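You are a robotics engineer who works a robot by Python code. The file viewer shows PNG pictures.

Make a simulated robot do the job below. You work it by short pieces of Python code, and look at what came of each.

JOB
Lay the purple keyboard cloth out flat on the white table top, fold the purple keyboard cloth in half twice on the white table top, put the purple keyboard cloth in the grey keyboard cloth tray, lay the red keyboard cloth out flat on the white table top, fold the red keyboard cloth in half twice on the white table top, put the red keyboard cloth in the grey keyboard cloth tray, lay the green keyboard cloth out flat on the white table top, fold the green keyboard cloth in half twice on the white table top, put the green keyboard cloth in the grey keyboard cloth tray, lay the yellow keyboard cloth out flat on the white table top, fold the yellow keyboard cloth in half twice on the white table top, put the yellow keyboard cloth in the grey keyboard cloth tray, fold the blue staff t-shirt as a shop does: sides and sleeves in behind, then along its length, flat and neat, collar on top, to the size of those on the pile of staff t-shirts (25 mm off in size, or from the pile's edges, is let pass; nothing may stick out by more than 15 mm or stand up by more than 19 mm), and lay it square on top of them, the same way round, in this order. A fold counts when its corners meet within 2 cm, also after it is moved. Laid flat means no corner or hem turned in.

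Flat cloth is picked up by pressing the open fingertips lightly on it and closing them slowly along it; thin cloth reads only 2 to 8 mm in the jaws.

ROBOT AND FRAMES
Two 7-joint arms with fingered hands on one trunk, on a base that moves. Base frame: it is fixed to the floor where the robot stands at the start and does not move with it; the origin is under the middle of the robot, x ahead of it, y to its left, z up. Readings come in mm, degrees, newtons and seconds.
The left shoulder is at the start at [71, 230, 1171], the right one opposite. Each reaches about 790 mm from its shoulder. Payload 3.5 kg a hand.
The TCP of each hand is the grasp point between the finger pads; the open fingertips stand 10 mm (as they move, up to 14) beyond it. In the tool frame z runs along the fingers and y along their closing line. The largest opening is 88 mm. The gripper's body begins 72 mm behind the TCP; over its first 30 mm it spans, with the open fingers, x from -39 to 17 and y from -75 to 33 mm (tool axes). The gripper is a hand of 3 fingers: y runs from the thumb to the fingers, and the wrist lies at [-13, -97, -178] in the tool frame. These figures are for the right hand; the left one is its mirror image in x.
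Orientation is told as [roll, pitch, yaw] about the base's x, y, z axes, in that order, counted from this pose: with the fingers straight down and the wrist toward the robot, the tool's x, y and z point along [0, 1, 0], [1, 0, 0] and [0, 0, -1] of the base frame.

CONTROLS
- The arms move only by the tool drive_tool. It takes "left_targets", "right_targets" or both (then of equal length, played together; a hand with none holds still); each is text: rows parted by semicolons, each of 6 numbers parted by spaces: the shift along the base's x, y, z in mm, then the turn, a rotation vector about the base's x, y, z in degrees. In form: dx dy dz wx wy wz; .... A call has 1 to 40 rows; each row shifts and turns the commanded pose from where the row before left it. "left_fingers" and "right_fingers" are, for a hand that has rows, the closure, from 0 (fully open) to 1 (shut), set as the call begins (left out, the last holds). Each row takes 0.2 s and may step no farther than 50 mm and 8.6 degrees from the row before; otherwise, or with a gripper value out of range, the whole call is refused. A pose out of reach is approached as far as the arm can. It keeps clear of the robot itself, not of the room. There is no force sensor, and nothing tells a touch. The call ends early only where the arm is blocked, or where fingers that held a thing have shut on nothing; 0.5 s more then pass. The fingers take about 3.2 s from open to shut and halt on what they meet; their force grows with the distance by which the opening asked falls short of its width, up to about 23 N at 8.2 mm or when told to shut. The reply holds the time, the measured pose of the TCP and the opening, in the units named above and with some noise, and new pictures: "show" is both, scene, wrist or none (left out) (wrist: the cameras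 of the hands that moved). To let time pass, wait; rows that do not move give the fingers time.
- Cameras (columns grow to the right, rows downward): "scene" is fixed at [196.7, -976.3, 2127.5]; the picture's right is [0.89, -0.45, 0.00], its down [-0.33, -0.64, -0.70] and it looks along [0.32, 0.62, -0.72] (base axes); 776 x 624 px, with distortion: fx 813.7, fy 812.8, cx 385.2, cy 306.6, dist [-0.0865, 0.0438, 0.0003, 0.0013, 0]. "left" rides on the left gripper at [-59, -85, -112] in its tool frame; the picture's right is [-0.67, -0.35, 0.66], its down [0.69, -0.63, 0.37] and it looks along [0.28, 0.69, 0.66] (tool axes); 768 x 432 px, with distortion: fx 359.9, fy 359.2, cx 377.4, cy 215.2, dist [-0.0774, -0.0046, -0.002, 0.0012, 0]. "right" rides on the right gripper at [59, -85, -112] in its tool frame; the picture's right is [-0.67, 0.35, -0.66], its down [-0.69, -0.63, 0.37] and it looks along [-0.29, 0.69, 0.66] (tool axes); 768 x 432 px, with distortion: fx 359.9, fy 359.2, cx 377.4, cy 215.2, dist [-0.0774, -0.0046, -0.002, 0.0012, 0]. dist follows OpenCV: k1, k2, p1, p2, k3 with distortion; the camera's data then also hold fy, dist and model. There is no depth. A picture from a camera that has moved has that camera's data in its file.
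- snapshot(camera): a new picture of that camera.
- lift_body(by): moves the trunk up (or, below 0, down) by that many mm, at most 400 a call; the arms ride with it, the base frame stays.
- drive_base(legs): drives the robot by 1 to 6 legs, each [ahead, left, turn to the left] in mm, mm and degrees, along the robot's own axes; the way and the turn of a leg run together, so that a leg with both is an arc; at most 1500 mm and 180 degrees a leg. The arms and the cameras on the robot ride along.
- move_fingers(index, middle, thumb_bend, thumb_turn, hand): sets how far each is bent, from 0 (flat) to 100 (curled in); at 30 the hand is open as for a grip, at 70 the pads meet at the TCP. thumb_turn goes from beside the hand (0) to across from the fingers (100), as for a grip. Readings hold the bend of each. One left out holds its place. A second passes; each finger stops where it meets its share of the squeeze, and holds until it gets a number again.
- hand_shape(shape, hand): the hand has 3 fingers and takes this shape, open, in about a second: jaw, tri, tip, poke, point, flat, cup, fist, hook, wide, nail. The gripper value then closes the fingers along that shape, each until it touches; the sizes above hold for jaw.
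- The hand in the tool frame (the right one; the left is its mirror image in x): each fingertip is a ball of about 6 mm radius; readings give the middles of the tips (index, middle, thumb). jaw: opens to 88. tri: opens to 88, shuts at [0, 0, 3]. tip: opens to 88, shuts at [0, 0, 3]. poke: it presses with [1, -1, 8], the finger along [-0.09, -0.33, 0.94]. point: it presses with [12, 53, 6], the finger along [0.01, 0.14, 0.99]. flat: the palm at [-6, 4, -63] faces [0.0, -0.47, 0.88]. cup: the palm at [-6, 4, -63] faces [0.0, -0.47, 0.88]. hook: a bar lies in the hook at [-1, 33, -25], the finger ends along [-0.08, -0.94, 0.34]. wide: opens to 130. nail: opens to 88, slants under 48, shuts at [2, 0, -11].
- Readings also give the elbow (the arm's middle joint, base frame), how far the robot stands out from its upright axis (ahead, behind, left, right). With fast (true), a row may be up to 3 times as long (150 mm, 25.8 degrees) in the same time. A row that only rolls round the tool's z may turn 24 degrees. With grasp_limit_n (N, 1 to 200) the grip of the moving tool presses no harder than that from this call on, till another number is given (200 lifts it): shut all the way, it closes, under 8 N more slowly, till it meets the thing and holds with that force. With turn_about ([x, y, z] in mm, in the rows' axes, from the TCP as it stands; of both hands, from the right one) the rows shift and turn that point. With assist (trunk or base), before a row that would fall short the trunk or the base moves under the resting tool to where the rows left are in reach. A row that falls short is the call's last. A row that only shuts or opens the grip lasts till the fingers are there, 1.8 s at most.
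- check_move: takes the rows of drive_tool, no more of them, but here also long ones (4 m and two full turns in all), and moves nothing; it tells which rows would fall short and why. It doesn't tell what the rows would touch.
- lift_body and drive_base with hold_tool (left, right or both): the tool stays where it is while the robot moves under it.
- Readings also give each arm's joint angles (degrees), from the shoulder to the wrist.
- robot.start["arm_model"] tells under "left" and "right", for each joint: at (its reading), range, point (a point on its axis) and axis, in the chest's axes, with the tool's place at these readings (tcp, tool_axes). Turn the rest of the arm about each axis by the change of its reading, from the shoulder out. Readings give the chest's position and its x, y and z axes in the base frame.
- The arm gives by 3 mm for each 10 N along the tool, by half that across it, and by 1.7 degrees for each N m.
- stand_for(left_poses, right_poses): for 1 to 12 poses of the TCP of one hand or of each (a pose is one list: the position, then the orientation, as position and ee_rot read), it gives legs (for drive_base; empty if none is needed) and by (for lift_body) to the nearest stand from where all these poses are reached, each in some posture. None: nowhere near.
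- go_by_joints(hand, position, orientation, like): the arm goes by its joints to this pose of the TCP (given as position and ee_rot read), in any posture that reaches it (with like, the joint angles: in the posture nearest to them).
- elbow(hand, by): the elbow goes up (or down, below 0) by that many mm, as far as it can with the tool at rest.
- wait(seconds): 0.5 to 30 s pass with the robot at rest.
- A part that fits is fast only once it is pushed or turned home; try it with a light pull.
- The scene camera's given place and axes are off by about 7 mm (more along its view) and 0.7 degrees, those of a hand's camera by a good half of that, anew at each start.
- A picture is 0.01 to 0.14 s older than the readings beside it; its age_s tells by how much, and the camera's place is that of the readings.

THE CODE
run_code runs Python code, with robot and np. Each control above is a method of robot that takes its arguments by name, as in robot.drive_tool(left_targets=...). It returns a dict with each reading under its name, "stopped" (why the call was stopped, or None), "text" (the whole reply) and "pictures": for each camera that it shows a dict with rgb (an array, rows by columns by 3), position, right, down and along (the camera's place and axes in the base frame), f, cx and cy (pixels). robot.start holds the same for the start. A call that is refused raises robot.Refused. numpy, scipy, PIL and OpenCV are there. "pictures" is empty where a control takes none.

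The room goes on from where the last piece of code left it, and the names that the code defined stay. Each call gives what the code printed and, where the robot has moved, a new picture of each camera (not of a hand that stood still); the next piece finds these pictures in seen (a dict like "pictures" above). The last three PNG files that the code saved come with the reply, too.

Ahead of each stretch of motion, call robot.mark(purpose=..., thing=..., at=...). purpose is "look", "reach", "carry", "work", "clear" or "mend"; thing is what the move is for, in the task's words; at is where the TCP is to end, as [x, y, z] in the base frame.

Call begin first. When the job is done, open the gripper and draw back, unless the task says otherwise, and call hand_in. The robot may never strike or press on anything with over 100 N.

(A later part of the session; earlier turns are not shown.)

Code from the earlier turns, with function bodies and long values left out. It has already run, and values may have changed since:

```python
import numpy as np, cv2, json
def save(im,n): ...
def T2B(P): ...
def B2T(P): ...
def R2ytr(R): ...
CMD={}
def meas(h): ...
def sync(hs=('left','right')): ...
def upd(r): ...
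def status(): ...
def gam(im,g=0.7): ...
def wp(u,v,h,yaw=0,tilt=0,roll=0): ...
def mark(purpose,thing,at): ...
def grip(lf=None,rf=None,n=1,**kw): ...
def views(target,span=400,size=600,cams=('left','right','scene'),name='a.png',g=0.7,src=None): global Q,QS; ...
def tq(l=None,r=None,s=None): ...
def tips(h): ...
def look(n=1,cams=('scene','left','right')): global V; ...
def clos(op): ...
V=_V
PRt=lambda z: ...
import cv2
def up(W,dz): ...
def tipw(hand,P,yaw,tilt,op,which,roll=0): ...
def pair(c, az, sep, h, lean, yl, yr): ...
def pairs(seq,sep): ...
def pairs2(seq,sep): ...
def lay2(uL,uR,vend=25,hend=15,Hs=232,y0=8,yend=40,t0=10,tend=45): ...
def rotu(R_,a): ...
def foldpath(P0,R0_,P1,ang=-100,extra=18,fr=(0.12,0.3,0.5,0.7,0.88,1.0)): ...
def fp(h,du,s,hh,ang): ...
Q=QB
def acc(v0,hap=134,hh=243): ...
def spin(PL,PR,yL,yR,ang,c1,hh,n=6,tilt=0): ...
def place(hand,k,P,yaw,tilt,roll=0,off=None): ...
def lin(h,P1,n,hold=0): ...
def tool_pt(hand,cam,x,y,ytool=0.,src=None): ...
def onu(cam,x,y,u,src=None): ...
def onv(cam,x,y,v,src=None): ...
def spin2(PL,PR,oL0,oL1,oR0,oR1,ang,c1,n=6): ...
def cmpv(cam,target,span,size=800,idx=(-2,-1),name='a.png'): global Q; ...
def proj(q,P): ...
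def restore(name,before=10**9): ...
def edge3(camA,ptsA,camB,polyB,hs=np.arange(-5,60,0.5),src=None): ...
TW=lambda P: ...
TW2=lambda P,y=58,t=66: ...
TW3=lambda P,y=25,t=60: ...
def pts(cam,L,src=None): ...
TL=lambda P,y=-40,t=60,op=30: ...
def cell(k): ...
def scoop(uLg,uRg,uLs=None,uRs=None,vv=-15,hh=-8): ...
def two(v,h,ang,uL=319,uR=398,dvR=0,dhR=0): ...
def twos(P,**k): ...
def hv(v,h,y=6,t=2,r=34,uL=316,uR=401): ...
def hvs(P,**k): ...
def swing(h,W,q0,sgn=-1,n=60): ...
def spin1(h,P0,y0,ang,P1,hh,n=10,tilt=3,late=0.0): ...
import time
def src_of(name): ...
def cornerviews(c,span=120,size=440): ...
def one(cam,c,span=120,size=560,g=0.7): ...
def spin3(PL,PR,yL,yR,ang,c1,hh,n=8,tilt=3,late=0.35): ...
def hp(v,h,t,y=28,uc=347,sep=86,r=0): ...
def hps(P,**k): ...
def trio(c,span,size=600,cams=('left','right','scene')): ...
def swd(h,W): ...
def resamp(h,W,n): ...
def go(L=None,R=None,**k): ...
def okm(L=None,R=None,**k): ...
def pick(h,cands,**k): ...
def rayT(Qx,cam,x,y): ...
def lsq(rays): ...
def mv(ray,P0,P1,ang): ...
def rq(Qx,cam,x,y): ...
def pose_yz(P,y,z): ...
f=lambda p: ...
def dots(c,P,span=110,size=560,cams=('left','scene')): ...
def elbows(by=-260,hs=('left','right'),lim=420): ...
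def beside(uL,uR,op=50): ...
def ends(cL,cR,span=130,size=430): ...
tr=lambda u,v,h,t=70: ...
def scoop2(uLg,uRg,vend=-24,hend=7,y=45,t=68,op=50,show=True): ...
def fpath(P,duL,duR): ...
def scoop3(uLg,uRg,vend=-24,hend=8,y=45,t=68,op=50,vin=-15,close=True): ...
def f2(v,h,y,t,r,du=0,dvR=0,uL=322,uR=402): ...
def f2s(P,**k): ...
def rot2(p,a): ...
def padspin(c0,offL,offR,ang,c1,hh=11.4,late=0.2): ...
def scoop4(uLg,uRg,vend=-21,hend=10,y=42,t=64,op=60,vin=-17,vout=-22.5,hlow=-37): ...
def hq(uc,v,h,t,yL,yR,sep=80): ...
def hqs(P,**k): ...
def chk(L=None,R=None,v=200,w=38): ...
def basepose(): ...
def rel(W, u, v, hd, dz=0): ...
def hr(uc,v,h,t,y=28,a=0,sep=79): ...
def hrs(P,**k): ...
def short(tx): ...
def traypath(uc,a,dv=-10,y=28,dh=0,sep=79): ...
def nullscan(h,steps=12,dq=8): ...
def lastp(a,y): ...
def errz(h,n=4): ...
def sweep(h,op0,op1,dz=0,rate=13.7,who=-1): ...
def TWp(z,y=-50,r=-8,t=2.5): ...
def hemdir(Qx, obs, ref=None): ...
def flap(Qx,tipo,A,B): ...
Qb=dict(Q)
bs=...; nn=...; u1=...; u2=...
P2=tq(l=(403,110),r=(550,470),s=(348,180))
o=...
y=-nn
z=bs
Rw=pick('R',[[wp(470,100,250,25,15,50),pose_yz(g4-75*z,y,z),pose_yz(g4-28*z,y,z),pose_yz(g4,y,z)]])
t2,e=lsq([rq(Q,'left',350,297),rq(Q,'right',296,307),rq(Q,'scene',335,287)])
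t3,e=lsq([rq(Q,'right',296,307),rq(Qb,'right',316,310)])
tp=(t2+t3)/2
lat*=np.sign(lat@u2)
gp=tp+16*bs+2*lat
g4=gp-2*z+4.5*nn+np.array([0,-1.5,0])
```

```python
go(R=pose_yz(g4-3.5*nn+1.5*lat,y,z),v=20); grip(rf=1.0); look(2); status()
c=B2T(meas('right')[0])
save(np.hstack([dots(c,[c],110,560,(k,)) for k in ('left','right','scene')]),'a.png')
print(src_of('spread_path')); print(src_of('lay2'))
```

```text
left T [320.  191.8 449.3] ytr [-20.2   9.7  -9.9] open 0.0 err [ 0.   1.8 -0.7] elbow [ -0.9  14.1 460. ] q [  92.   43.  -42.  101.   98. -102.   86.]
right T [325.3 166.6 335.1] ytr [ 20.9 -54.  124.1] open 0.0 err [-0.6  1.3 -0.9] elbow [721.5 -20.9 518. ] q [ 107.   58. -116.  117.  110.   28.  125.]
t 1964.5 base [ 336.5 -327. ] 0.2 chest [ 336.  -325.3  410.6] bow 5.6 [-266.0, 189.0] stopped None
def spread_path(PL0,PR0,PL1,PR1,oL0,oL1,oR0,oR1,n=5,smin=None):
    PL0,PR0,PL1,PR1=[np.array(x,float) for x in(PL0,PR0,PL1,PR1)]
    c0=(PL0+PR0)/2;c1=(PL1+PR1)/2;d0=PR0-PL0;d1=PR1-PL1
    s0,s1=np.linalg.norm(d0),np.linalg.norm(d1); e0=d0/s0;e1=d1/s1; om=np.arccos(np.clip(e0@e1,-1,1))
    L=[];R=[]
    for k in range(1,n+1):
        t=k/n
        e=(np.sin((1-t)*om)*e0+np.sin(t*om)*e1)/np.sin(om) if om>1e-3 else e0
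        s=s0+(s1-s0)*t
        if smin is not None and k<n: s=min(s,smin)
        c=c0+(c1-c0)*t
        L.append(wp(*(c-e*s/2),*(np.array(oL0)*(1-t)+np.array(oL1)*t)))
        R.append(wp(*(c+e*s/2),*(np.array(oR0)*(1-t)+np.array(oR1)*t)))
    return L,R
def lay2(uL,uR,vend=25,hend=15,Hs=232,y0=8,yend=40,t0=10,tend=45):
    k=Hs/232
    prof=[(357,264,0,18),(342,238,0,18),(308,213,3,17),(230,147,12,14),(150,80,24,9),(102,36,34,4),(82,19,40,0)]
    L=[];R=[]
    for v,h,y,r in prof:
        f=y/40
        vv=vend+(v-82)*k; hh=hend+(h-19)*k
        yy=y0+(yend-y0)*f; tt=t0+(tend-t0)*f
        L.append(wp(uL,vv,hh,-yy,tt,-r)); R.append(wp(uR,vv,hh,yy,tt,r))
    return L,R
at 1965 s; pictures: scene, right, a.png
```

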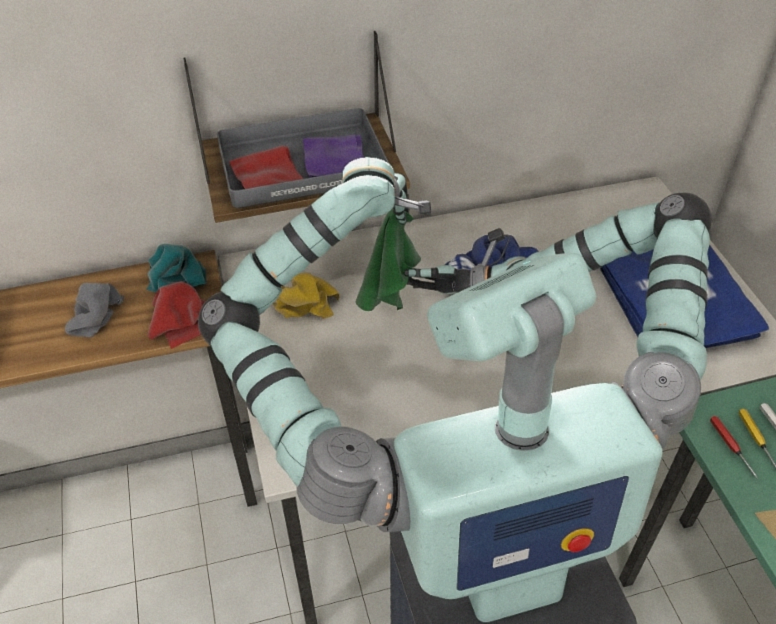

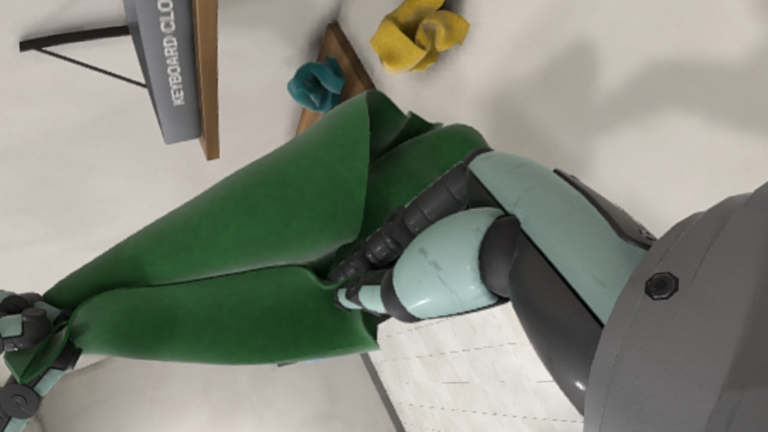

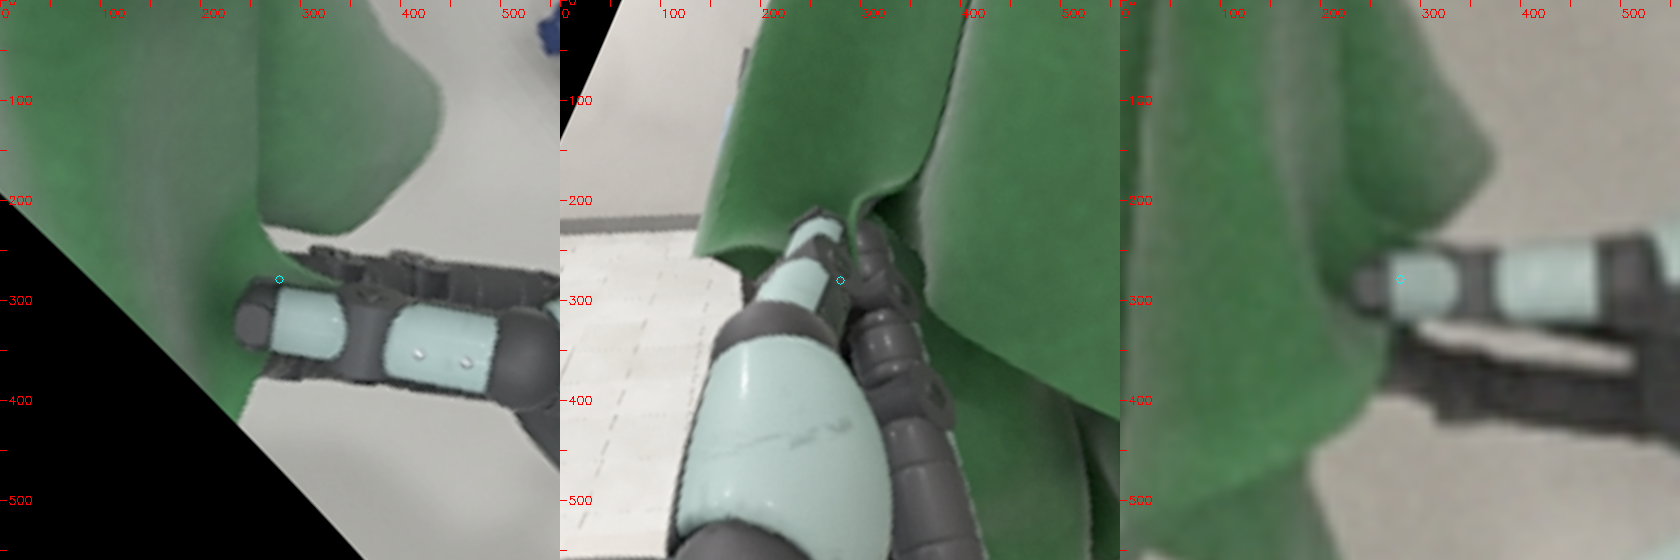

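```python
sync(); mark('carry','green keyboard cloth',(385,190,450))
Rt=wp(385,190,450,15,12,18)
Rs=resamp('right',[Rt],4)
PRs=[(345,172,350),(372,180,380),(384,186,415),(385,190,450)]
Rw=[(T2B(p),r[1]) for p,r in zip(PRs,Rs)]
Lw=[wp(300,192,447,-24,10,-14),wp(276,192,430,-28,12,-22),wp(272,192,400,-30,14,-32),wp(290,192,385,-32,16,-45)]
print([round(float(np.linalg.norm(l[0]-r[0]))) for l,r in zip(Lw,Rw)])
go(L=Lw,R=Rw,w=40,hold=2); look(2); status()
views((340,190,300),420,600,name='b.png',g=0.55)
mark('clear','green keyboard cloth',(200,70,220))
go(L=[wp(288,192,384,-32,16,-45),wp(255,180,385,-34,18,-40),wp(215,120,300,-34,28,-15),wp(215,60,200,-36,35,0)],lf=clos(34),v=130,pre=4)
robot.wait(seconds=2.0); look(3); status()
views((385,190,260),450,850,cams=('left','scene'),name='a.png',g=0.55); Qa=dict(Q); Pa=B2T(meas('right')[0])
```

```text
[109, 109, 113, 115]
left T [290.  191.7 386.4] ytr [-31.5  16.2 -45.5] open 0.0 err [ 0.  -0.3  1.4] elbow [-39.4 -26.6 304. ] q [ 59.  39. -18.  98. 110. -76.  48.]
right T [383.4 190.4 449.3] ytr [15.3 12.5 17.7] open 0.0 err [-1.6  0.4 -0.7] elbow [733.8 -60.2 577. ] q [118.  66. -85. 108.  99. -57.  84.]
t 1969.4 base [ 336.5 -327. ] 0.2 chest [ 335.6 -325.4  410.6] bow 5.6 [-266.0, 189.0] stopped None
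left T [214.5  59.8 200.1] ytr [-35.8  35.4  -0.1] open 33.9 err [-0.5 -0.2  0.1] elbow [ -66.7 -272.4  152. ] q [  3.  34. -16. 144.  44. -60.  26.]
right T [384.5 189.8 450. ] ytr [15.2 12.3 17.9] open 0.0 err [-0.5 -0.2  0. ] elbow [733.8 -60.2 576. ] q [118.  66. -85. 108. 100. -57.  83.]
t 1974.9 base [ 336.5 -327. ] 0.2 chest [ 335.6 -327.1  409.9] bow 5.6 [-266.0, 189.0] stopped None
at 1978 s; pictures: scene, right, left, b.png, a.png
```

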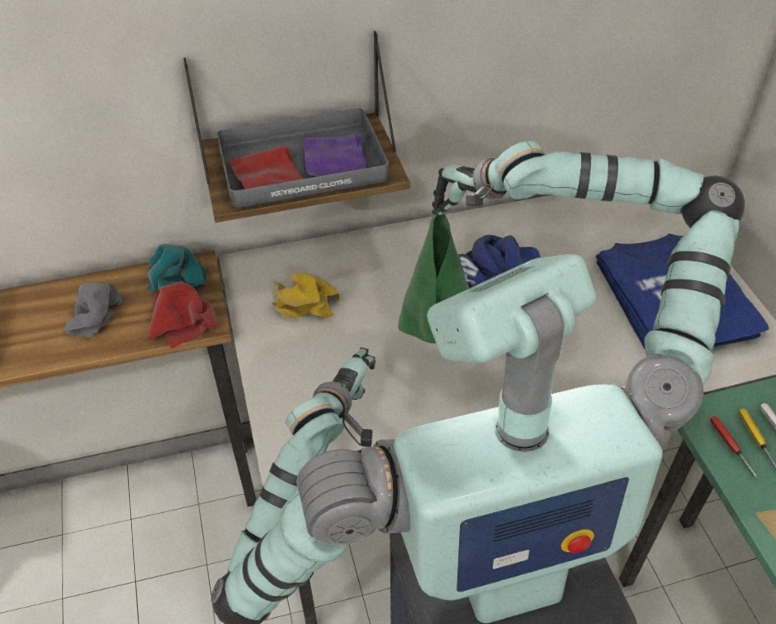

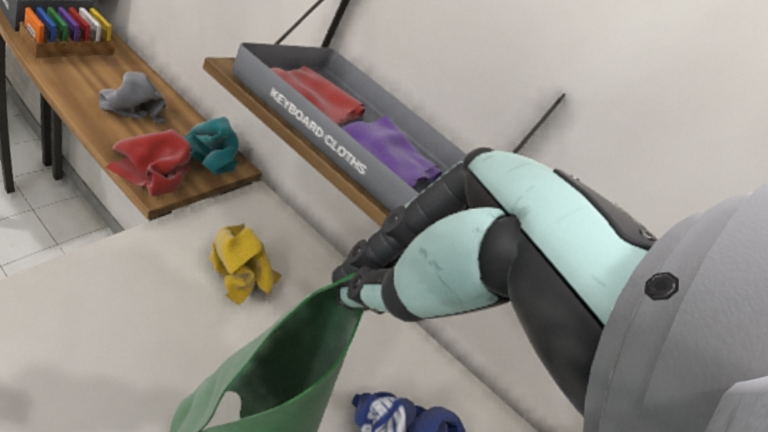

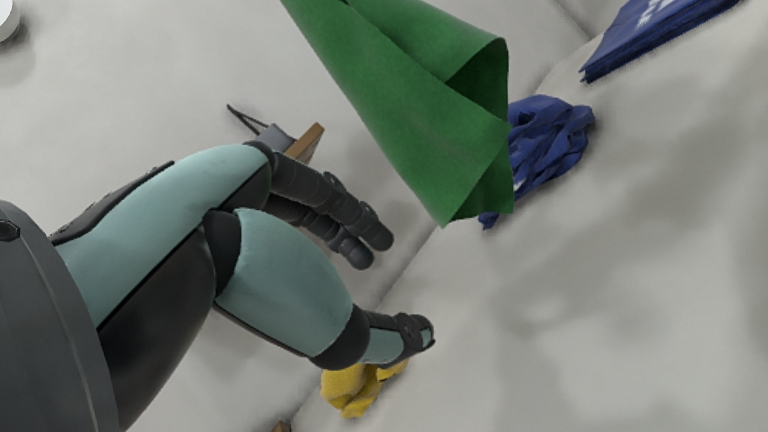

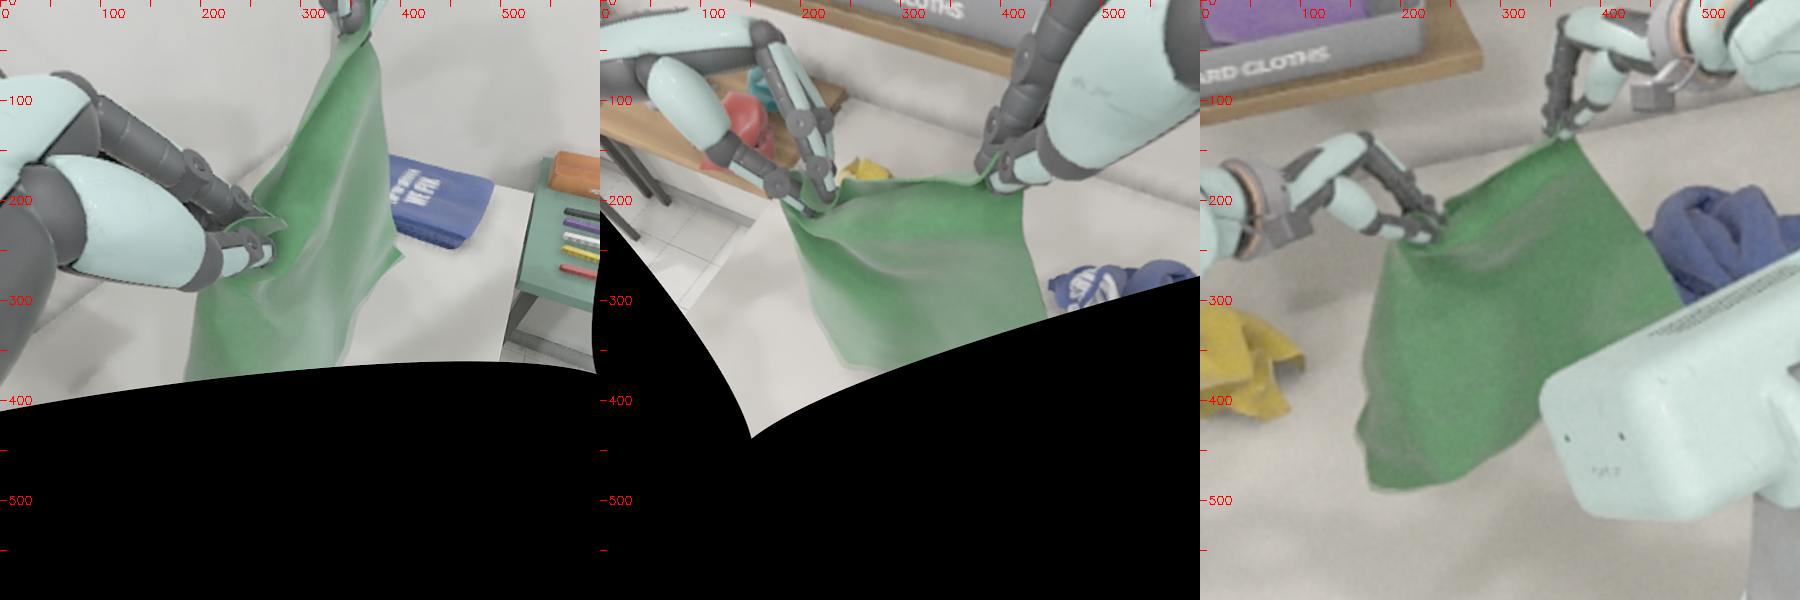

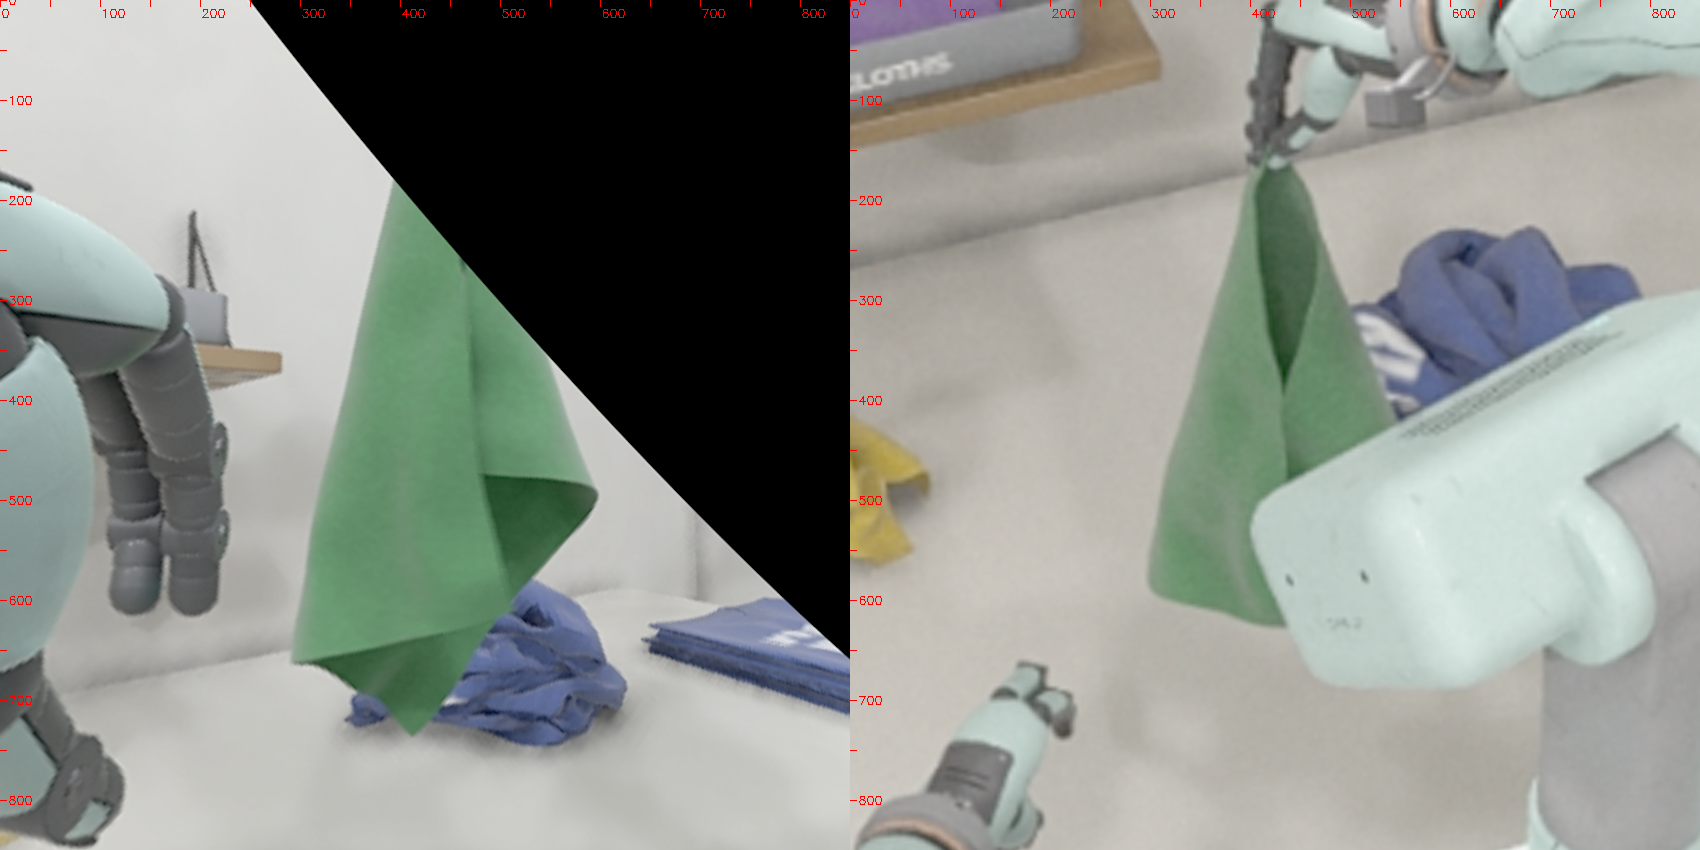

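```python
save(np.hstack([one('left',(385,170,190),200,850,0.5),gam(cv2.resize(V['right']['rgb'][262:432,160:370],(1050,850),interpolation=cv2.INTER_CUBIC),0.6)[:,:900]]),'a.png')
for y,t,r in [(100,12,0),(130,12,0),(150,12,0),(165,12,0),(180,12,0),(150,30,-20),(165,55,-35),(-45,12,10),(-60,12,10)]:
    print(y,t,r,[okm(R=[wp(385,(190+v)/2,450,(15+y)/2,12,9),wp(385,v,450,y,t,r)],w=60) for v in (190,120,60)])
```

```text
100 12 0 [True, True, True]
130 12 0 [False, False, False]
150 12 0 [False, False, False]
165 12 0 [False, False, False]
180 12 0 [False, False, False]
150 30 -20 [False, False, False]
165 55 -35 [False, False, False]
-45 12 10 [True, True, True]
-60 12 10 [True, True, True]
at 1979 s; pictures: scene, a.png
```

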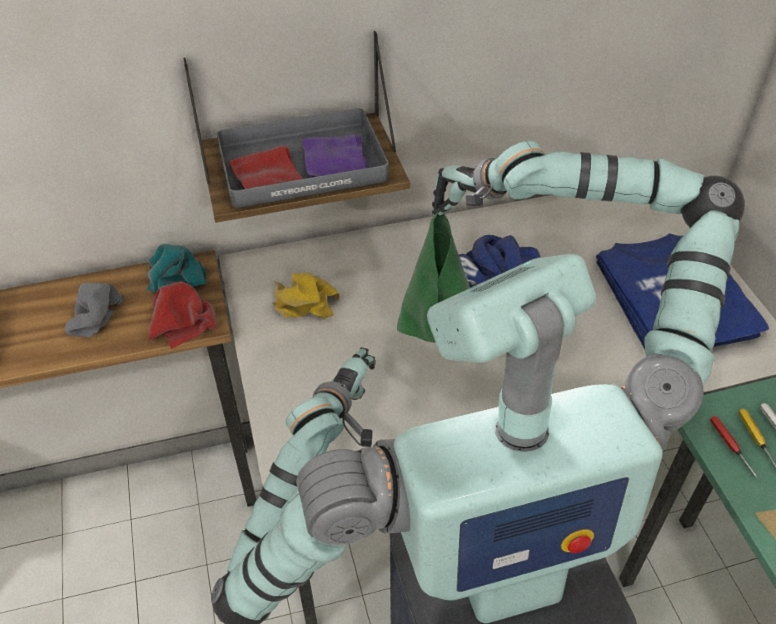

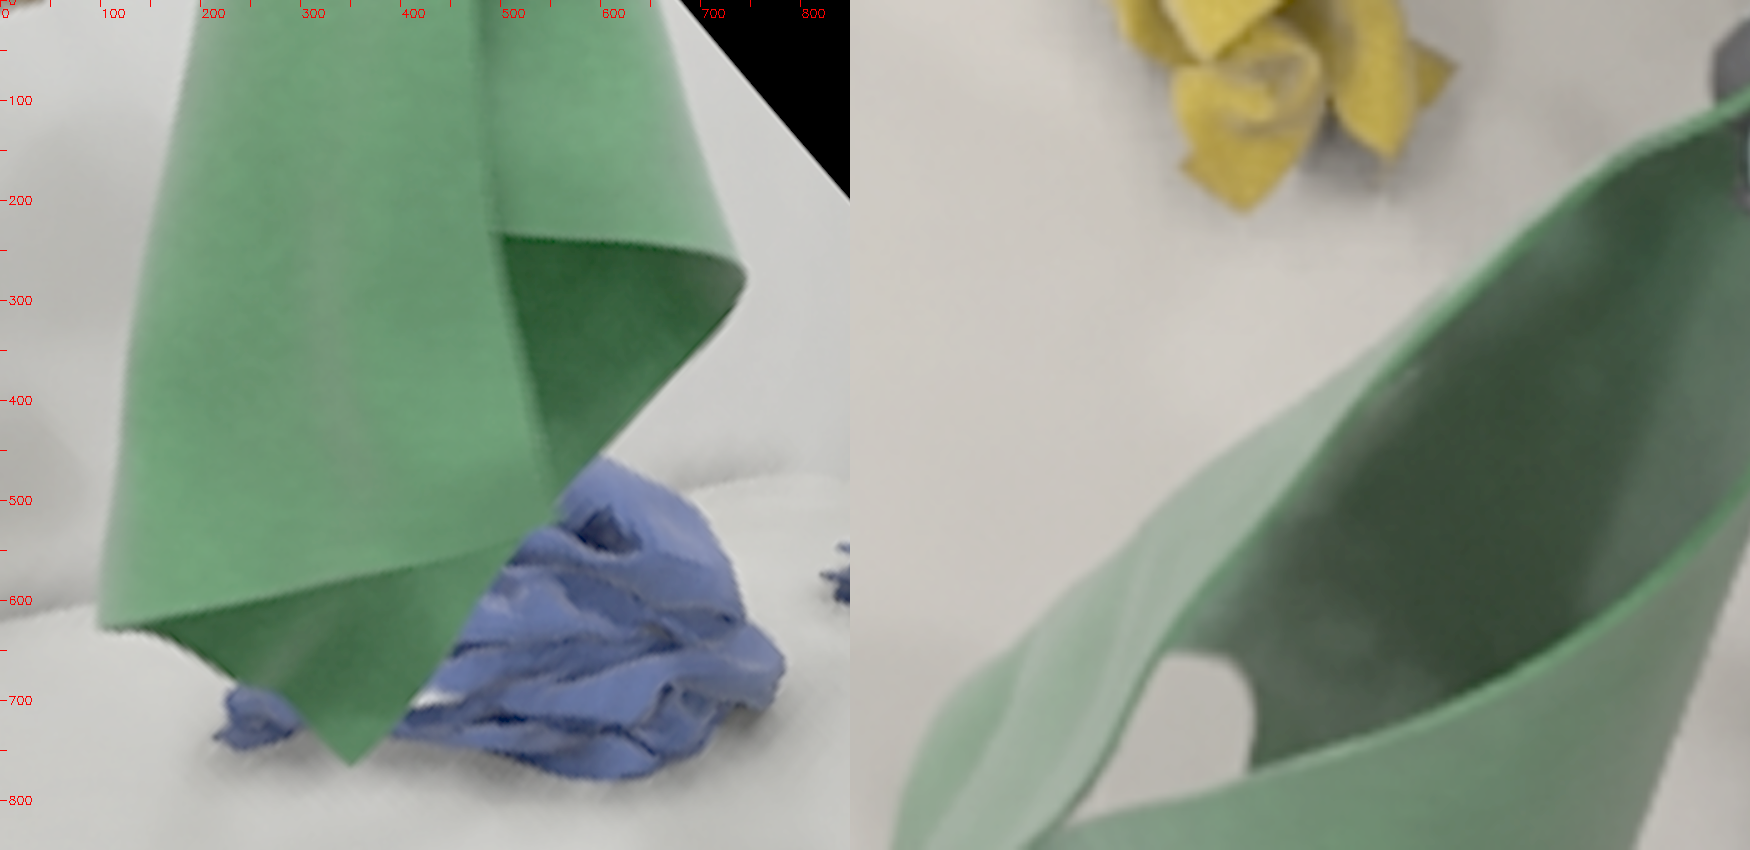

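```python
def ypath(u,v,h,y0,y1,t,r,P0=(385,190,450),t0=12,r0=18):
    n=max(1,int(np.ceil(abs(y1-y0)/45)))
    return [wp(*(np.array(P0)+(np.array([u,v,h])-np.array(P0))*k/n),y0+(y1-y0)*k/n,t0+(t-t0)*min(1,2*k/n),r0+(r-r0)*min(1,2*k/n)) for k in range(1,n+1)]
for y in (-80,-110,-140,-165):
    for (u,v) in ((385,190),(480,120),(400,60),(520,200)):
        ok,n,tx=chk(None,ypath(u,v,450,15,y,5,0),w=42); print(y,u,v,ok,'' if ok else [s[30:120] for s in short(tx)])
for y in (115,135,165):
  for t,r in ((5,0),(40,0),(55,-35),(40,30)):
    for (u,v) in ((385,100),(330,40)):
        ok,n,tx=chk(None,ypath(u,v,450,15,y,t,r),w=42); print(y,t,r,u,v,ok,'' if ok else [s[30:120] for s in short(tx)])
```

```text
-80 385 190 False ['ow 13 (row 13: joint 5, 7 at its end (1 is at the shoulder); short by 1.0 mm and 4.0 degre']
-80 480 120 True 
-80 400 60 False ['ow 12, 13 (row 12: joint 5, 7 at its end (1 is at the shoulder); short by 12.0 mm and 9.0 ']
-80 520 200 True 
-110 385 190 False ['ow 13, 14, 15, 16, 17 (row 13: joint 5, 7 at its end (1 is at the shoulder); short by 1.0 ']
-110 480 120 False ['ow 13, 14, 15, 16, 17 (row 13: joint 5, 7 at its end (1 is at the shoulder); short by 3.0 ']
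-110 400 60 False ['ow 12, 13, 14, 15, 16, 17 (row 12: joint 5, 7 at its end (1 is at the shoulder); short by ']
-110 520 200 False ['ow 14, 15, 16, 17 (row 14: joint 5, 7 at its end (1 is at the shoulder); short by 3.0 mm a']
-140 385 190 False ['ow 13, 14, 15, 16, 17, 18, 19, 20, 21 (row 13: joint 5, 7 at its end (1 is at the shoulder']
-140 480 120 False ['ow 14, 15, 16, 17, 18, 19, 20, 21 (row 14: joint 5, 7 at its end (1 is at the shoulder); s']
-140 400 60 False ['ow 13, 14, 15, 16, 17, 18, 19, 20, 21 (row 13: joint 5, 7 at its end (1 is at the shoulder']
-140 520 200 False ['ow 14, 15, 16, 17, 18, 19, 20, 21 (row 14: joint 5, 7 at its end (1 is at the shoulder); s']
-165 385 190 False ['ow 12, 13, 14, 15, 16, 17, 18, 19, 20, 21, 22, 23 (row 12: joint 5, 7 at its end (1 is at ']
-165 480 120 False ['ow 13, 14, 15, 16, 17, 18, 19, 20, 21, 22, 23 (row 13: joint 5, 7 at its end (1 is at the ']
-165 400 60 False ['ow 12, 13, 14, 15, 16, 17, 18, 19, 20, 21, 22, 23 (row 12: joint 5, 7 at its end (1 is at ']
-165 520 200 False ['ow 13, 14, 15, 16, 17, 18, 19, 20, 21, 22, 23 (row 13: joint 5, 7 at its end (1 is at the ']
115 5 0 385 100 True 
115 5 0 330 40 True 
115 40 0 385 100 True 
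115 40 0 330 40 True 
115 55 -35 385 100 True 
115 55 -35 330 40 True 
115 40 30 385 100 False ['ow 13, 14, 15 (row 13: joint 5 at its end (1 is at the shoulder); short by 7.0 mm and 8.0 ']
115 40 30 330 40 False ['ow 14, 15 (row 14: joint 5 at its end (1 is at the shoulder); short by 9.0 mm and 6.0 degr']
135 5 0 385 100 False ['ow 14, 15, 16 (row 14: joint 5 at its end (1 is at the shoulder); short by 4.0 mm and 6.0 ']
135 5 0 330 40 False ['ow 15, 16 (row 15: joint 5 at its end (1 is at the shoulder); short by 6.0 mm and 4.0 degr']
135 40 0 385 100 False ['ow 14, 15, 16 (row 14: joint 5 at its end (1 is at the shoulder); short by 3.0 mm and 4.0 ']
135 40 0 330 40 False ['ow 16 (row 16: joint 5 at its end (1 is at the shoulder); short by 5.0 mm and 4.0 degrees;']
135 55 -35 385 100 True 
135 55 -35 330 40 True 
135 40 30 385 100 False ['ow 12, 13, 14, 15, 16, 17 (row 12: joint 5 at its end (1 is at the shoulder); short by 3.0']
135 40 30 330 40 False ['ow 13, 14, 15, 16, 17 (row 13: joint 5 at its end (1 is at the shoulder); short by 4.0 mm ']
165 5 0 385 100 False ['ow 14, 15, 16, 17, 18, 19 (row 14: joint 5 at its end (1 is at the shoulder); short by 5.0']
165 5 0 330 40 False ['ow 14, 15, 16, 17, 18, 19 (row 14: joint 5 at its end (1 is at the shoulder); short by 4.0']
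165 40 0 385 100 False ['ow 14, 15, 16, 17, 18, 19 (row 14: joint 5 at its end (1 is at the shoulder); short by 5.0']
165 40 0 330 40 False ['ow 15, 16, 17, 18, 19 (row 15: joint 5 at its end (1 is at the shoulder); short by 8.0 mm ']
165 55 -35 385 100 True 
165 55 -35 330 40 True 
165 40 30 385 100 False ['ow 13, 14, 15, 16, 17, 18, 19, 20, 21 (row 13: joint 5 at its end (1 is at the shoulder); ']
165 40 30 330 40 False ['ow 13, 14, 15, 16, 17, 18, 19, 20, 21 (row 13: joint 5 at its end (1 is at the shoulder); ']
at 1979 s; pictures: scene
```

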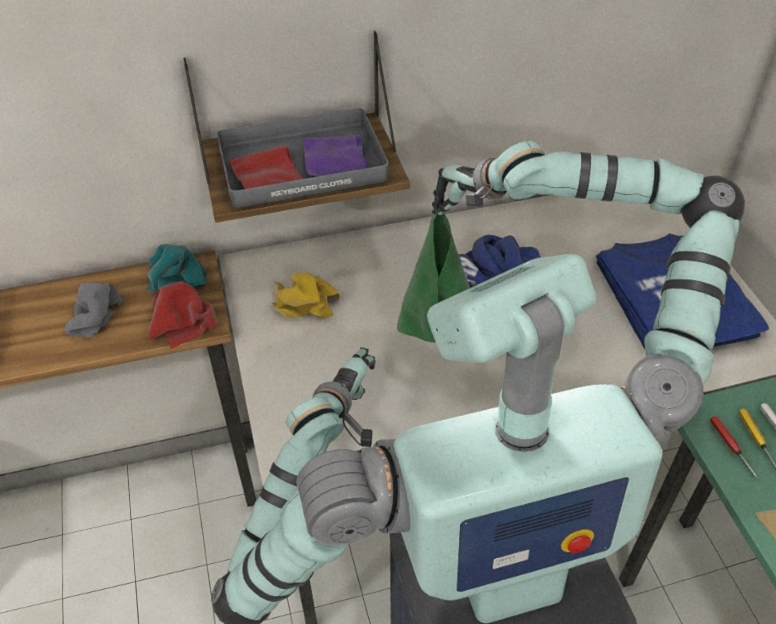

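```python
mark('work','green keyboard cloth',(330,110,450))
Rw=pick('R',[ypath(u,v,450,15,105,55,-35) for u,v in ((335,140),(350,130),(385,100))],w=38)
Lw=pick('L',[wp(150,100,190,-62,45,-10),wp(160,80,190,-55,45,-10)])
go(R=Rw,L=Lw,w=38); robot.wait(seconds=2.5); look(3); status()
Pa=B2T(meas('right')[0]); ya=R2ytr(meas('right')[1])[0]
views(Pa-[0,0,220],350,850,cams=('left','scene'),name='a.png',g=0.55); Qa=dict(Q)
```

```text
left T [149.1  99.7 190.3] ytr [-61.8  45.1 -10.3] open 33.9 err [-0.9 -0.3  0.3] elbow [-139.5 -222.2  228. ] q [ 12.  54. -12. 108. 142. -55. -52.]
right T [334.3 140.2 450.2] ytr [105.6  55.1 -35.4] open 0.0 err [-0.7  0.2  0.2] elbow [771.3 -44.2 380. ] q [ 67.  59. -43. 114. -44.  18. 105.]
t 1982.5 base [ 336.5 -327. ] 0.2 chest [ 335.3 -326.3  410.1] bow 5.6 [-266.0, 189.0] stopped None
at 1986 s; pictures: scene, right, left, a.png
```

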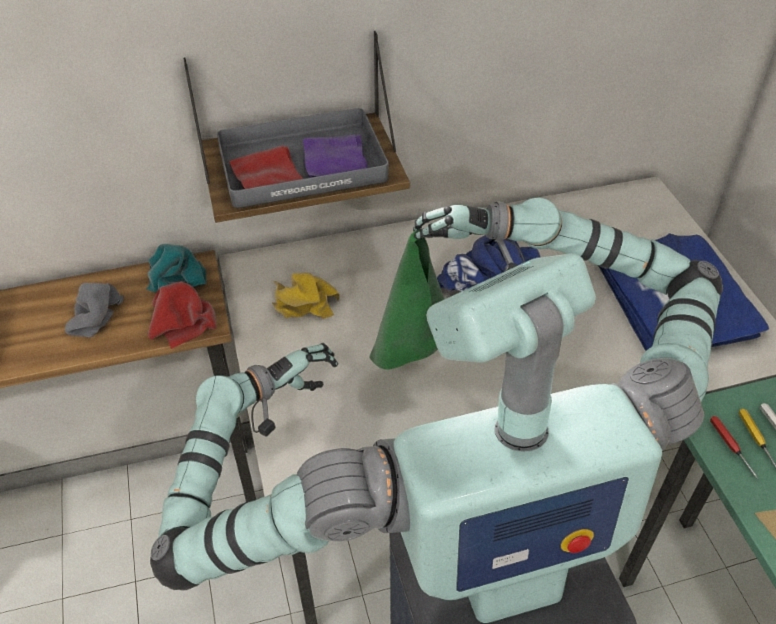

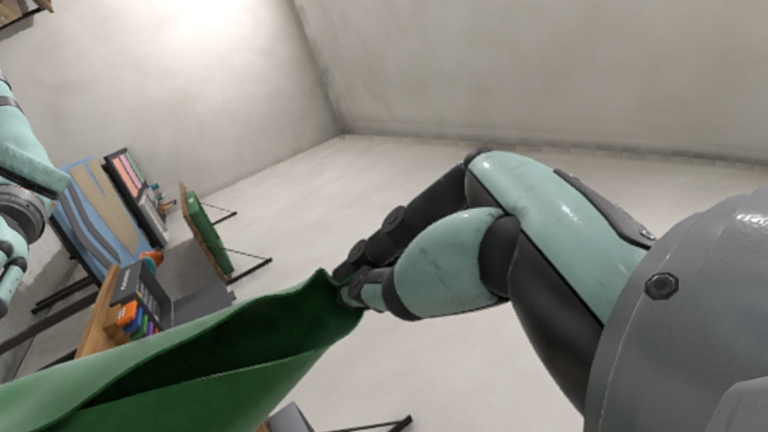

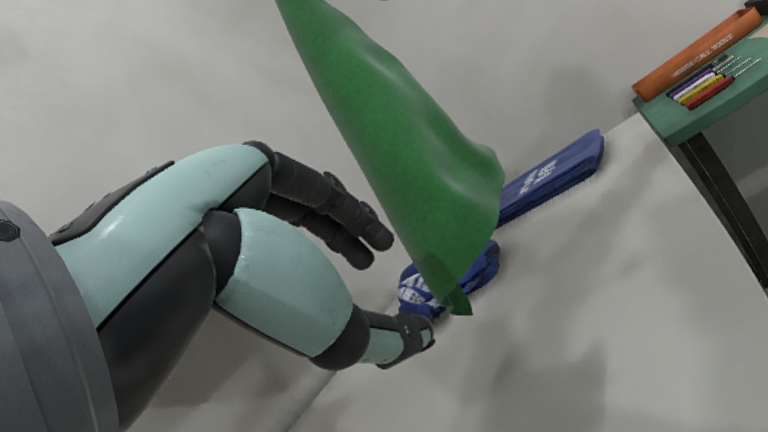

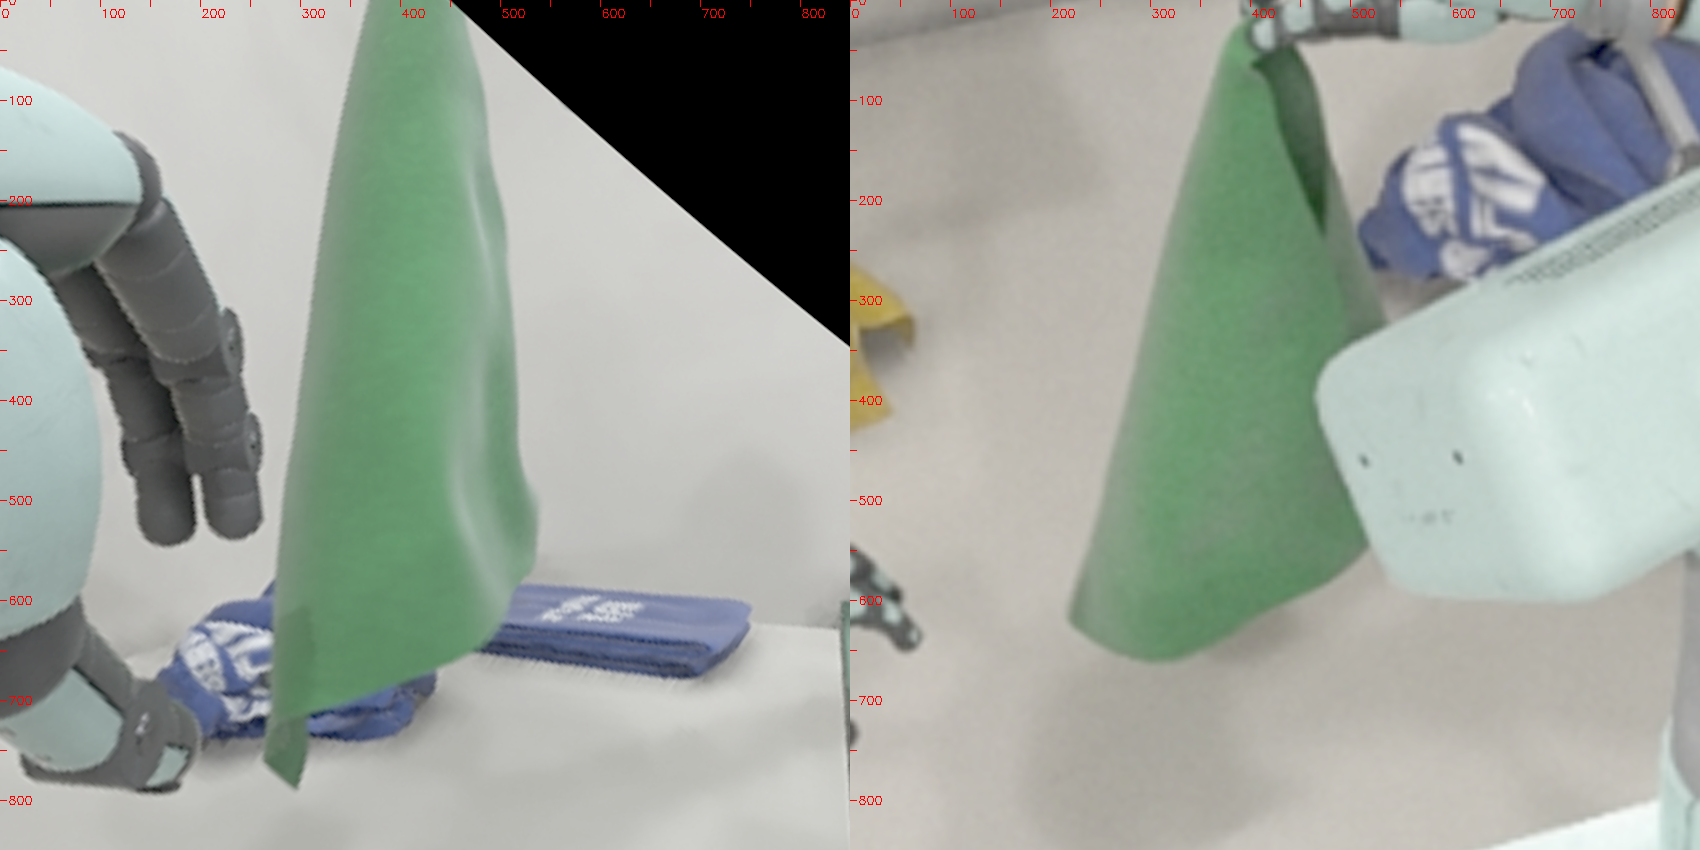

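```python
def ypath2(P1,o1,P0=None,o0=None,fast=1):
    P0=B2T(CMD['right'][0]) if P0 is None else np.array(P0); o0=np.array(o0,float); o1=np.array(o1,float)
    n=max(2,int(np.ceil(abs(o1[0]-o0[0])/40)))
    return [wp(*(P0+(np.array(P1)-P0)*k/n),o0[0]+(o1[0]-o0[0])*k/n,*(o0[1:]+(o1[1:]-o0[1:])*min(1,fast*k/n))) for k in range(1,n+1)]
for o in [(170,10,15),(195,10,15),(220,10,15),(195,-10,0),(220,0,0),(200,30,0),(240,30,-30),(170,30,35)]:
    res=[]
    for P in ((330,100,450),(300,40,450),(400,60,450),(330,0,430)):
        ok,n,tx=chk(None,ypath2(P,o,o0=(105,55,-35),fast=1.5),w=42); res.append(True if ok else short(tx)[0].split('(')[1][:45])
    print(o,res)
```

```text
(170, 10, 15) ['row 12: joint 6 at its end ', 'row 14: joint 6 at its end ', 'row 14: joint 6 at its end ', True]
(195, 10, 15) ['row 12: joint 6 at its end ', 'row 13: joint 6 at its end ', 'row 13: joint 6 at its end ', 'row 16: joint 6 at its end ']
(220, 10, 15) ['row 11: joint 6 at its end ', 'row 12: joint 6 at its end ', 'row 12: joint 6 at its end ', 'row 14: joint 6 at its end ']
(195, -10, 0) [True, True, True, True]
(220, 0, 0) ['row 13: joint 6 at its end ', "row 18: the arm would meet the robot's body; ", True, True]
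(200, 30, 0) ['row 10: joint 6 at its end ', 'row 12: joint 6 at its end ', 'row 11: joint 6 at its end ', 'row 13: joint 6 at its end ']
(240, 30, -30) ['row 10: joint 6 at its end ', 'row 12: joint 6 at its end ', 'row 11: joint 6 at its end ', 'row 13: joint 6 at its end ']
(170, 30, 35) ['row 10: joint 6 at its end ', 'row 12: joint 6 at its end ', 'row 11: joint 6 at its end ', 'row 13: joint 6 at its end ']
at 1986 s; pictures: scene
```

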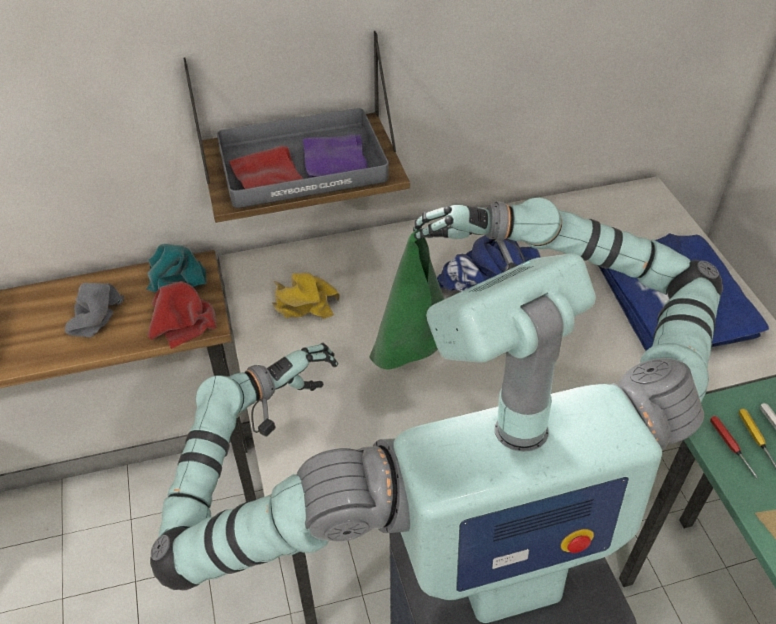

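```python
Rw=pick('R',[ypath2(P,o,o0=(105,55,-35),fast=1.5) for P,o in (((330,100,450),(210,-12,0)),((330,90,450),(205,-12,0)),((330,100,450),(195,-10,0)))],w=40)
Lw=pick('L',[[wp(150,110,185,-60,30,-35),wp(160,120,170,y,5,r)] for y,r in((-20,-85),(-15,-75),(-5,-70))],w=40)
go(R=Rw,L=Lw,w=40); robot.wait(seconds=2.5); look(3); status()
Pa=B2T(meas('right')[0]); ya=R2ytr(meas('right')[1])[0]
views(Pa-[0,0,240],330,850,cams=('left','scene'),name='a.png',g=0.55); Qa=dict(Q)
```

```text
left T [159.1 119.3 169.9] ytr [-19.5   4.7 -85.4] open 33.9 err [-0.9 -0.7 -0.1] elbow [ -86.4 -197.8  182. ] q [ 17.  40. -12.  88. 148. -70.  15.]
right T [329.6  99.8 450.3] ytr [-149.9  -11.6    0.2] open 0.0 err [-0.4 -0.2  0.3] elbow [517.7 -32.8 618. ] q [ 134.   25. -100.   60.  -96.  151.  -33.]
t 1991.5 base [ 336.5 -327. ] 0.2 chest [ 334.1 -325.9  410. ] bow 5.6 [-266.0, 189.0] stopped None
at 1996 s; pictures: scene, right, left, a.png
```

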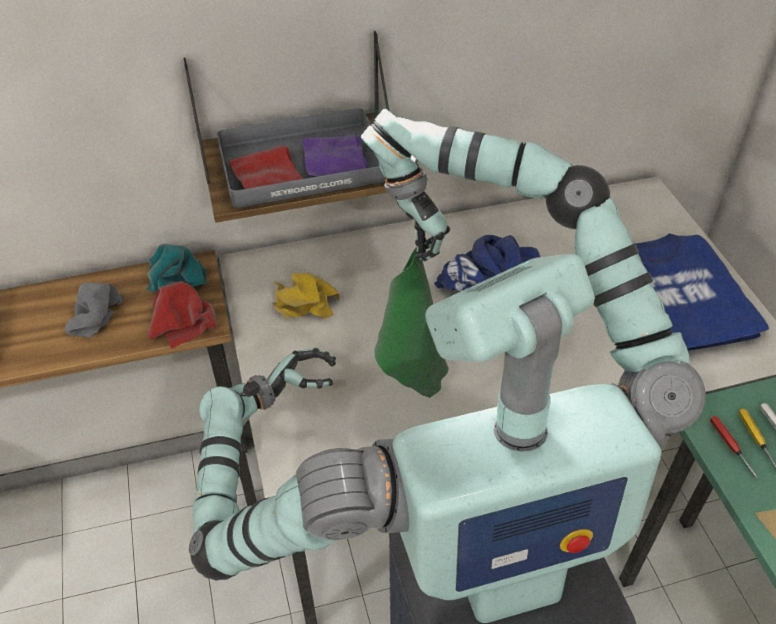

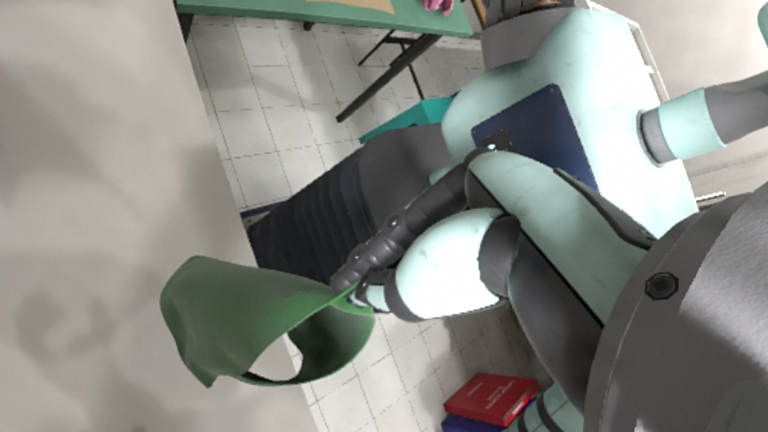

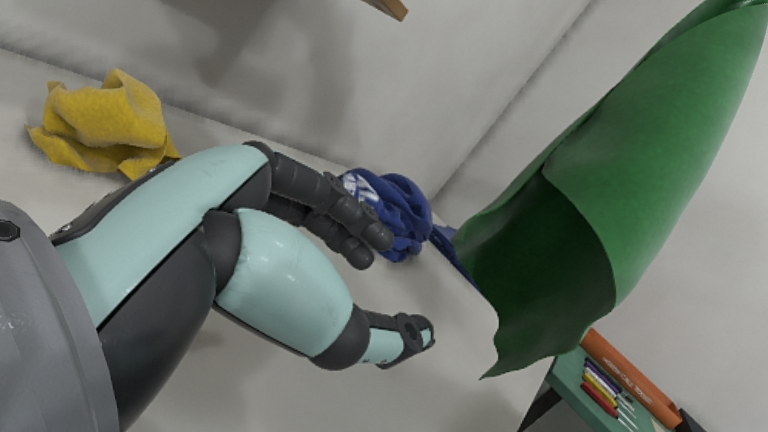

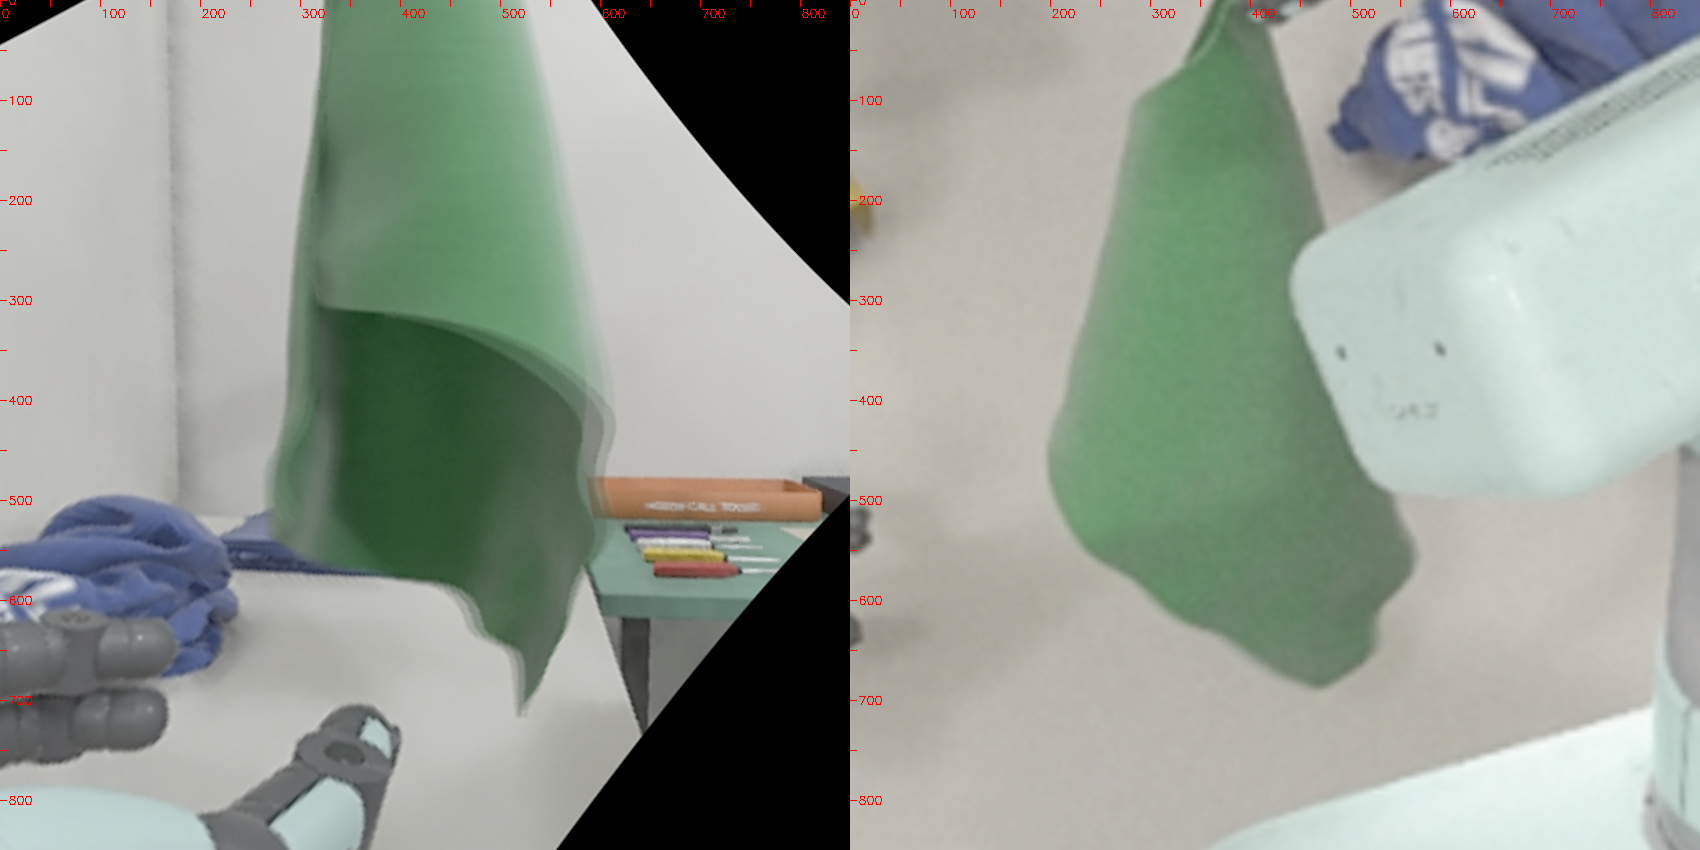

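```python
upd(robot.wait(seconds=4)); look(1); V1=dict(V)
c=(310,150,175)
views(c,170,590,name='a.png',g=0.5); Qa=dict(Q)
time.sleep(0.5); look(1); views(c,170,590,name='b.png',g=0.5); Qb=dict(Q)
```

```text
at 2001 s; pictures: scene, a.png, b.png
```

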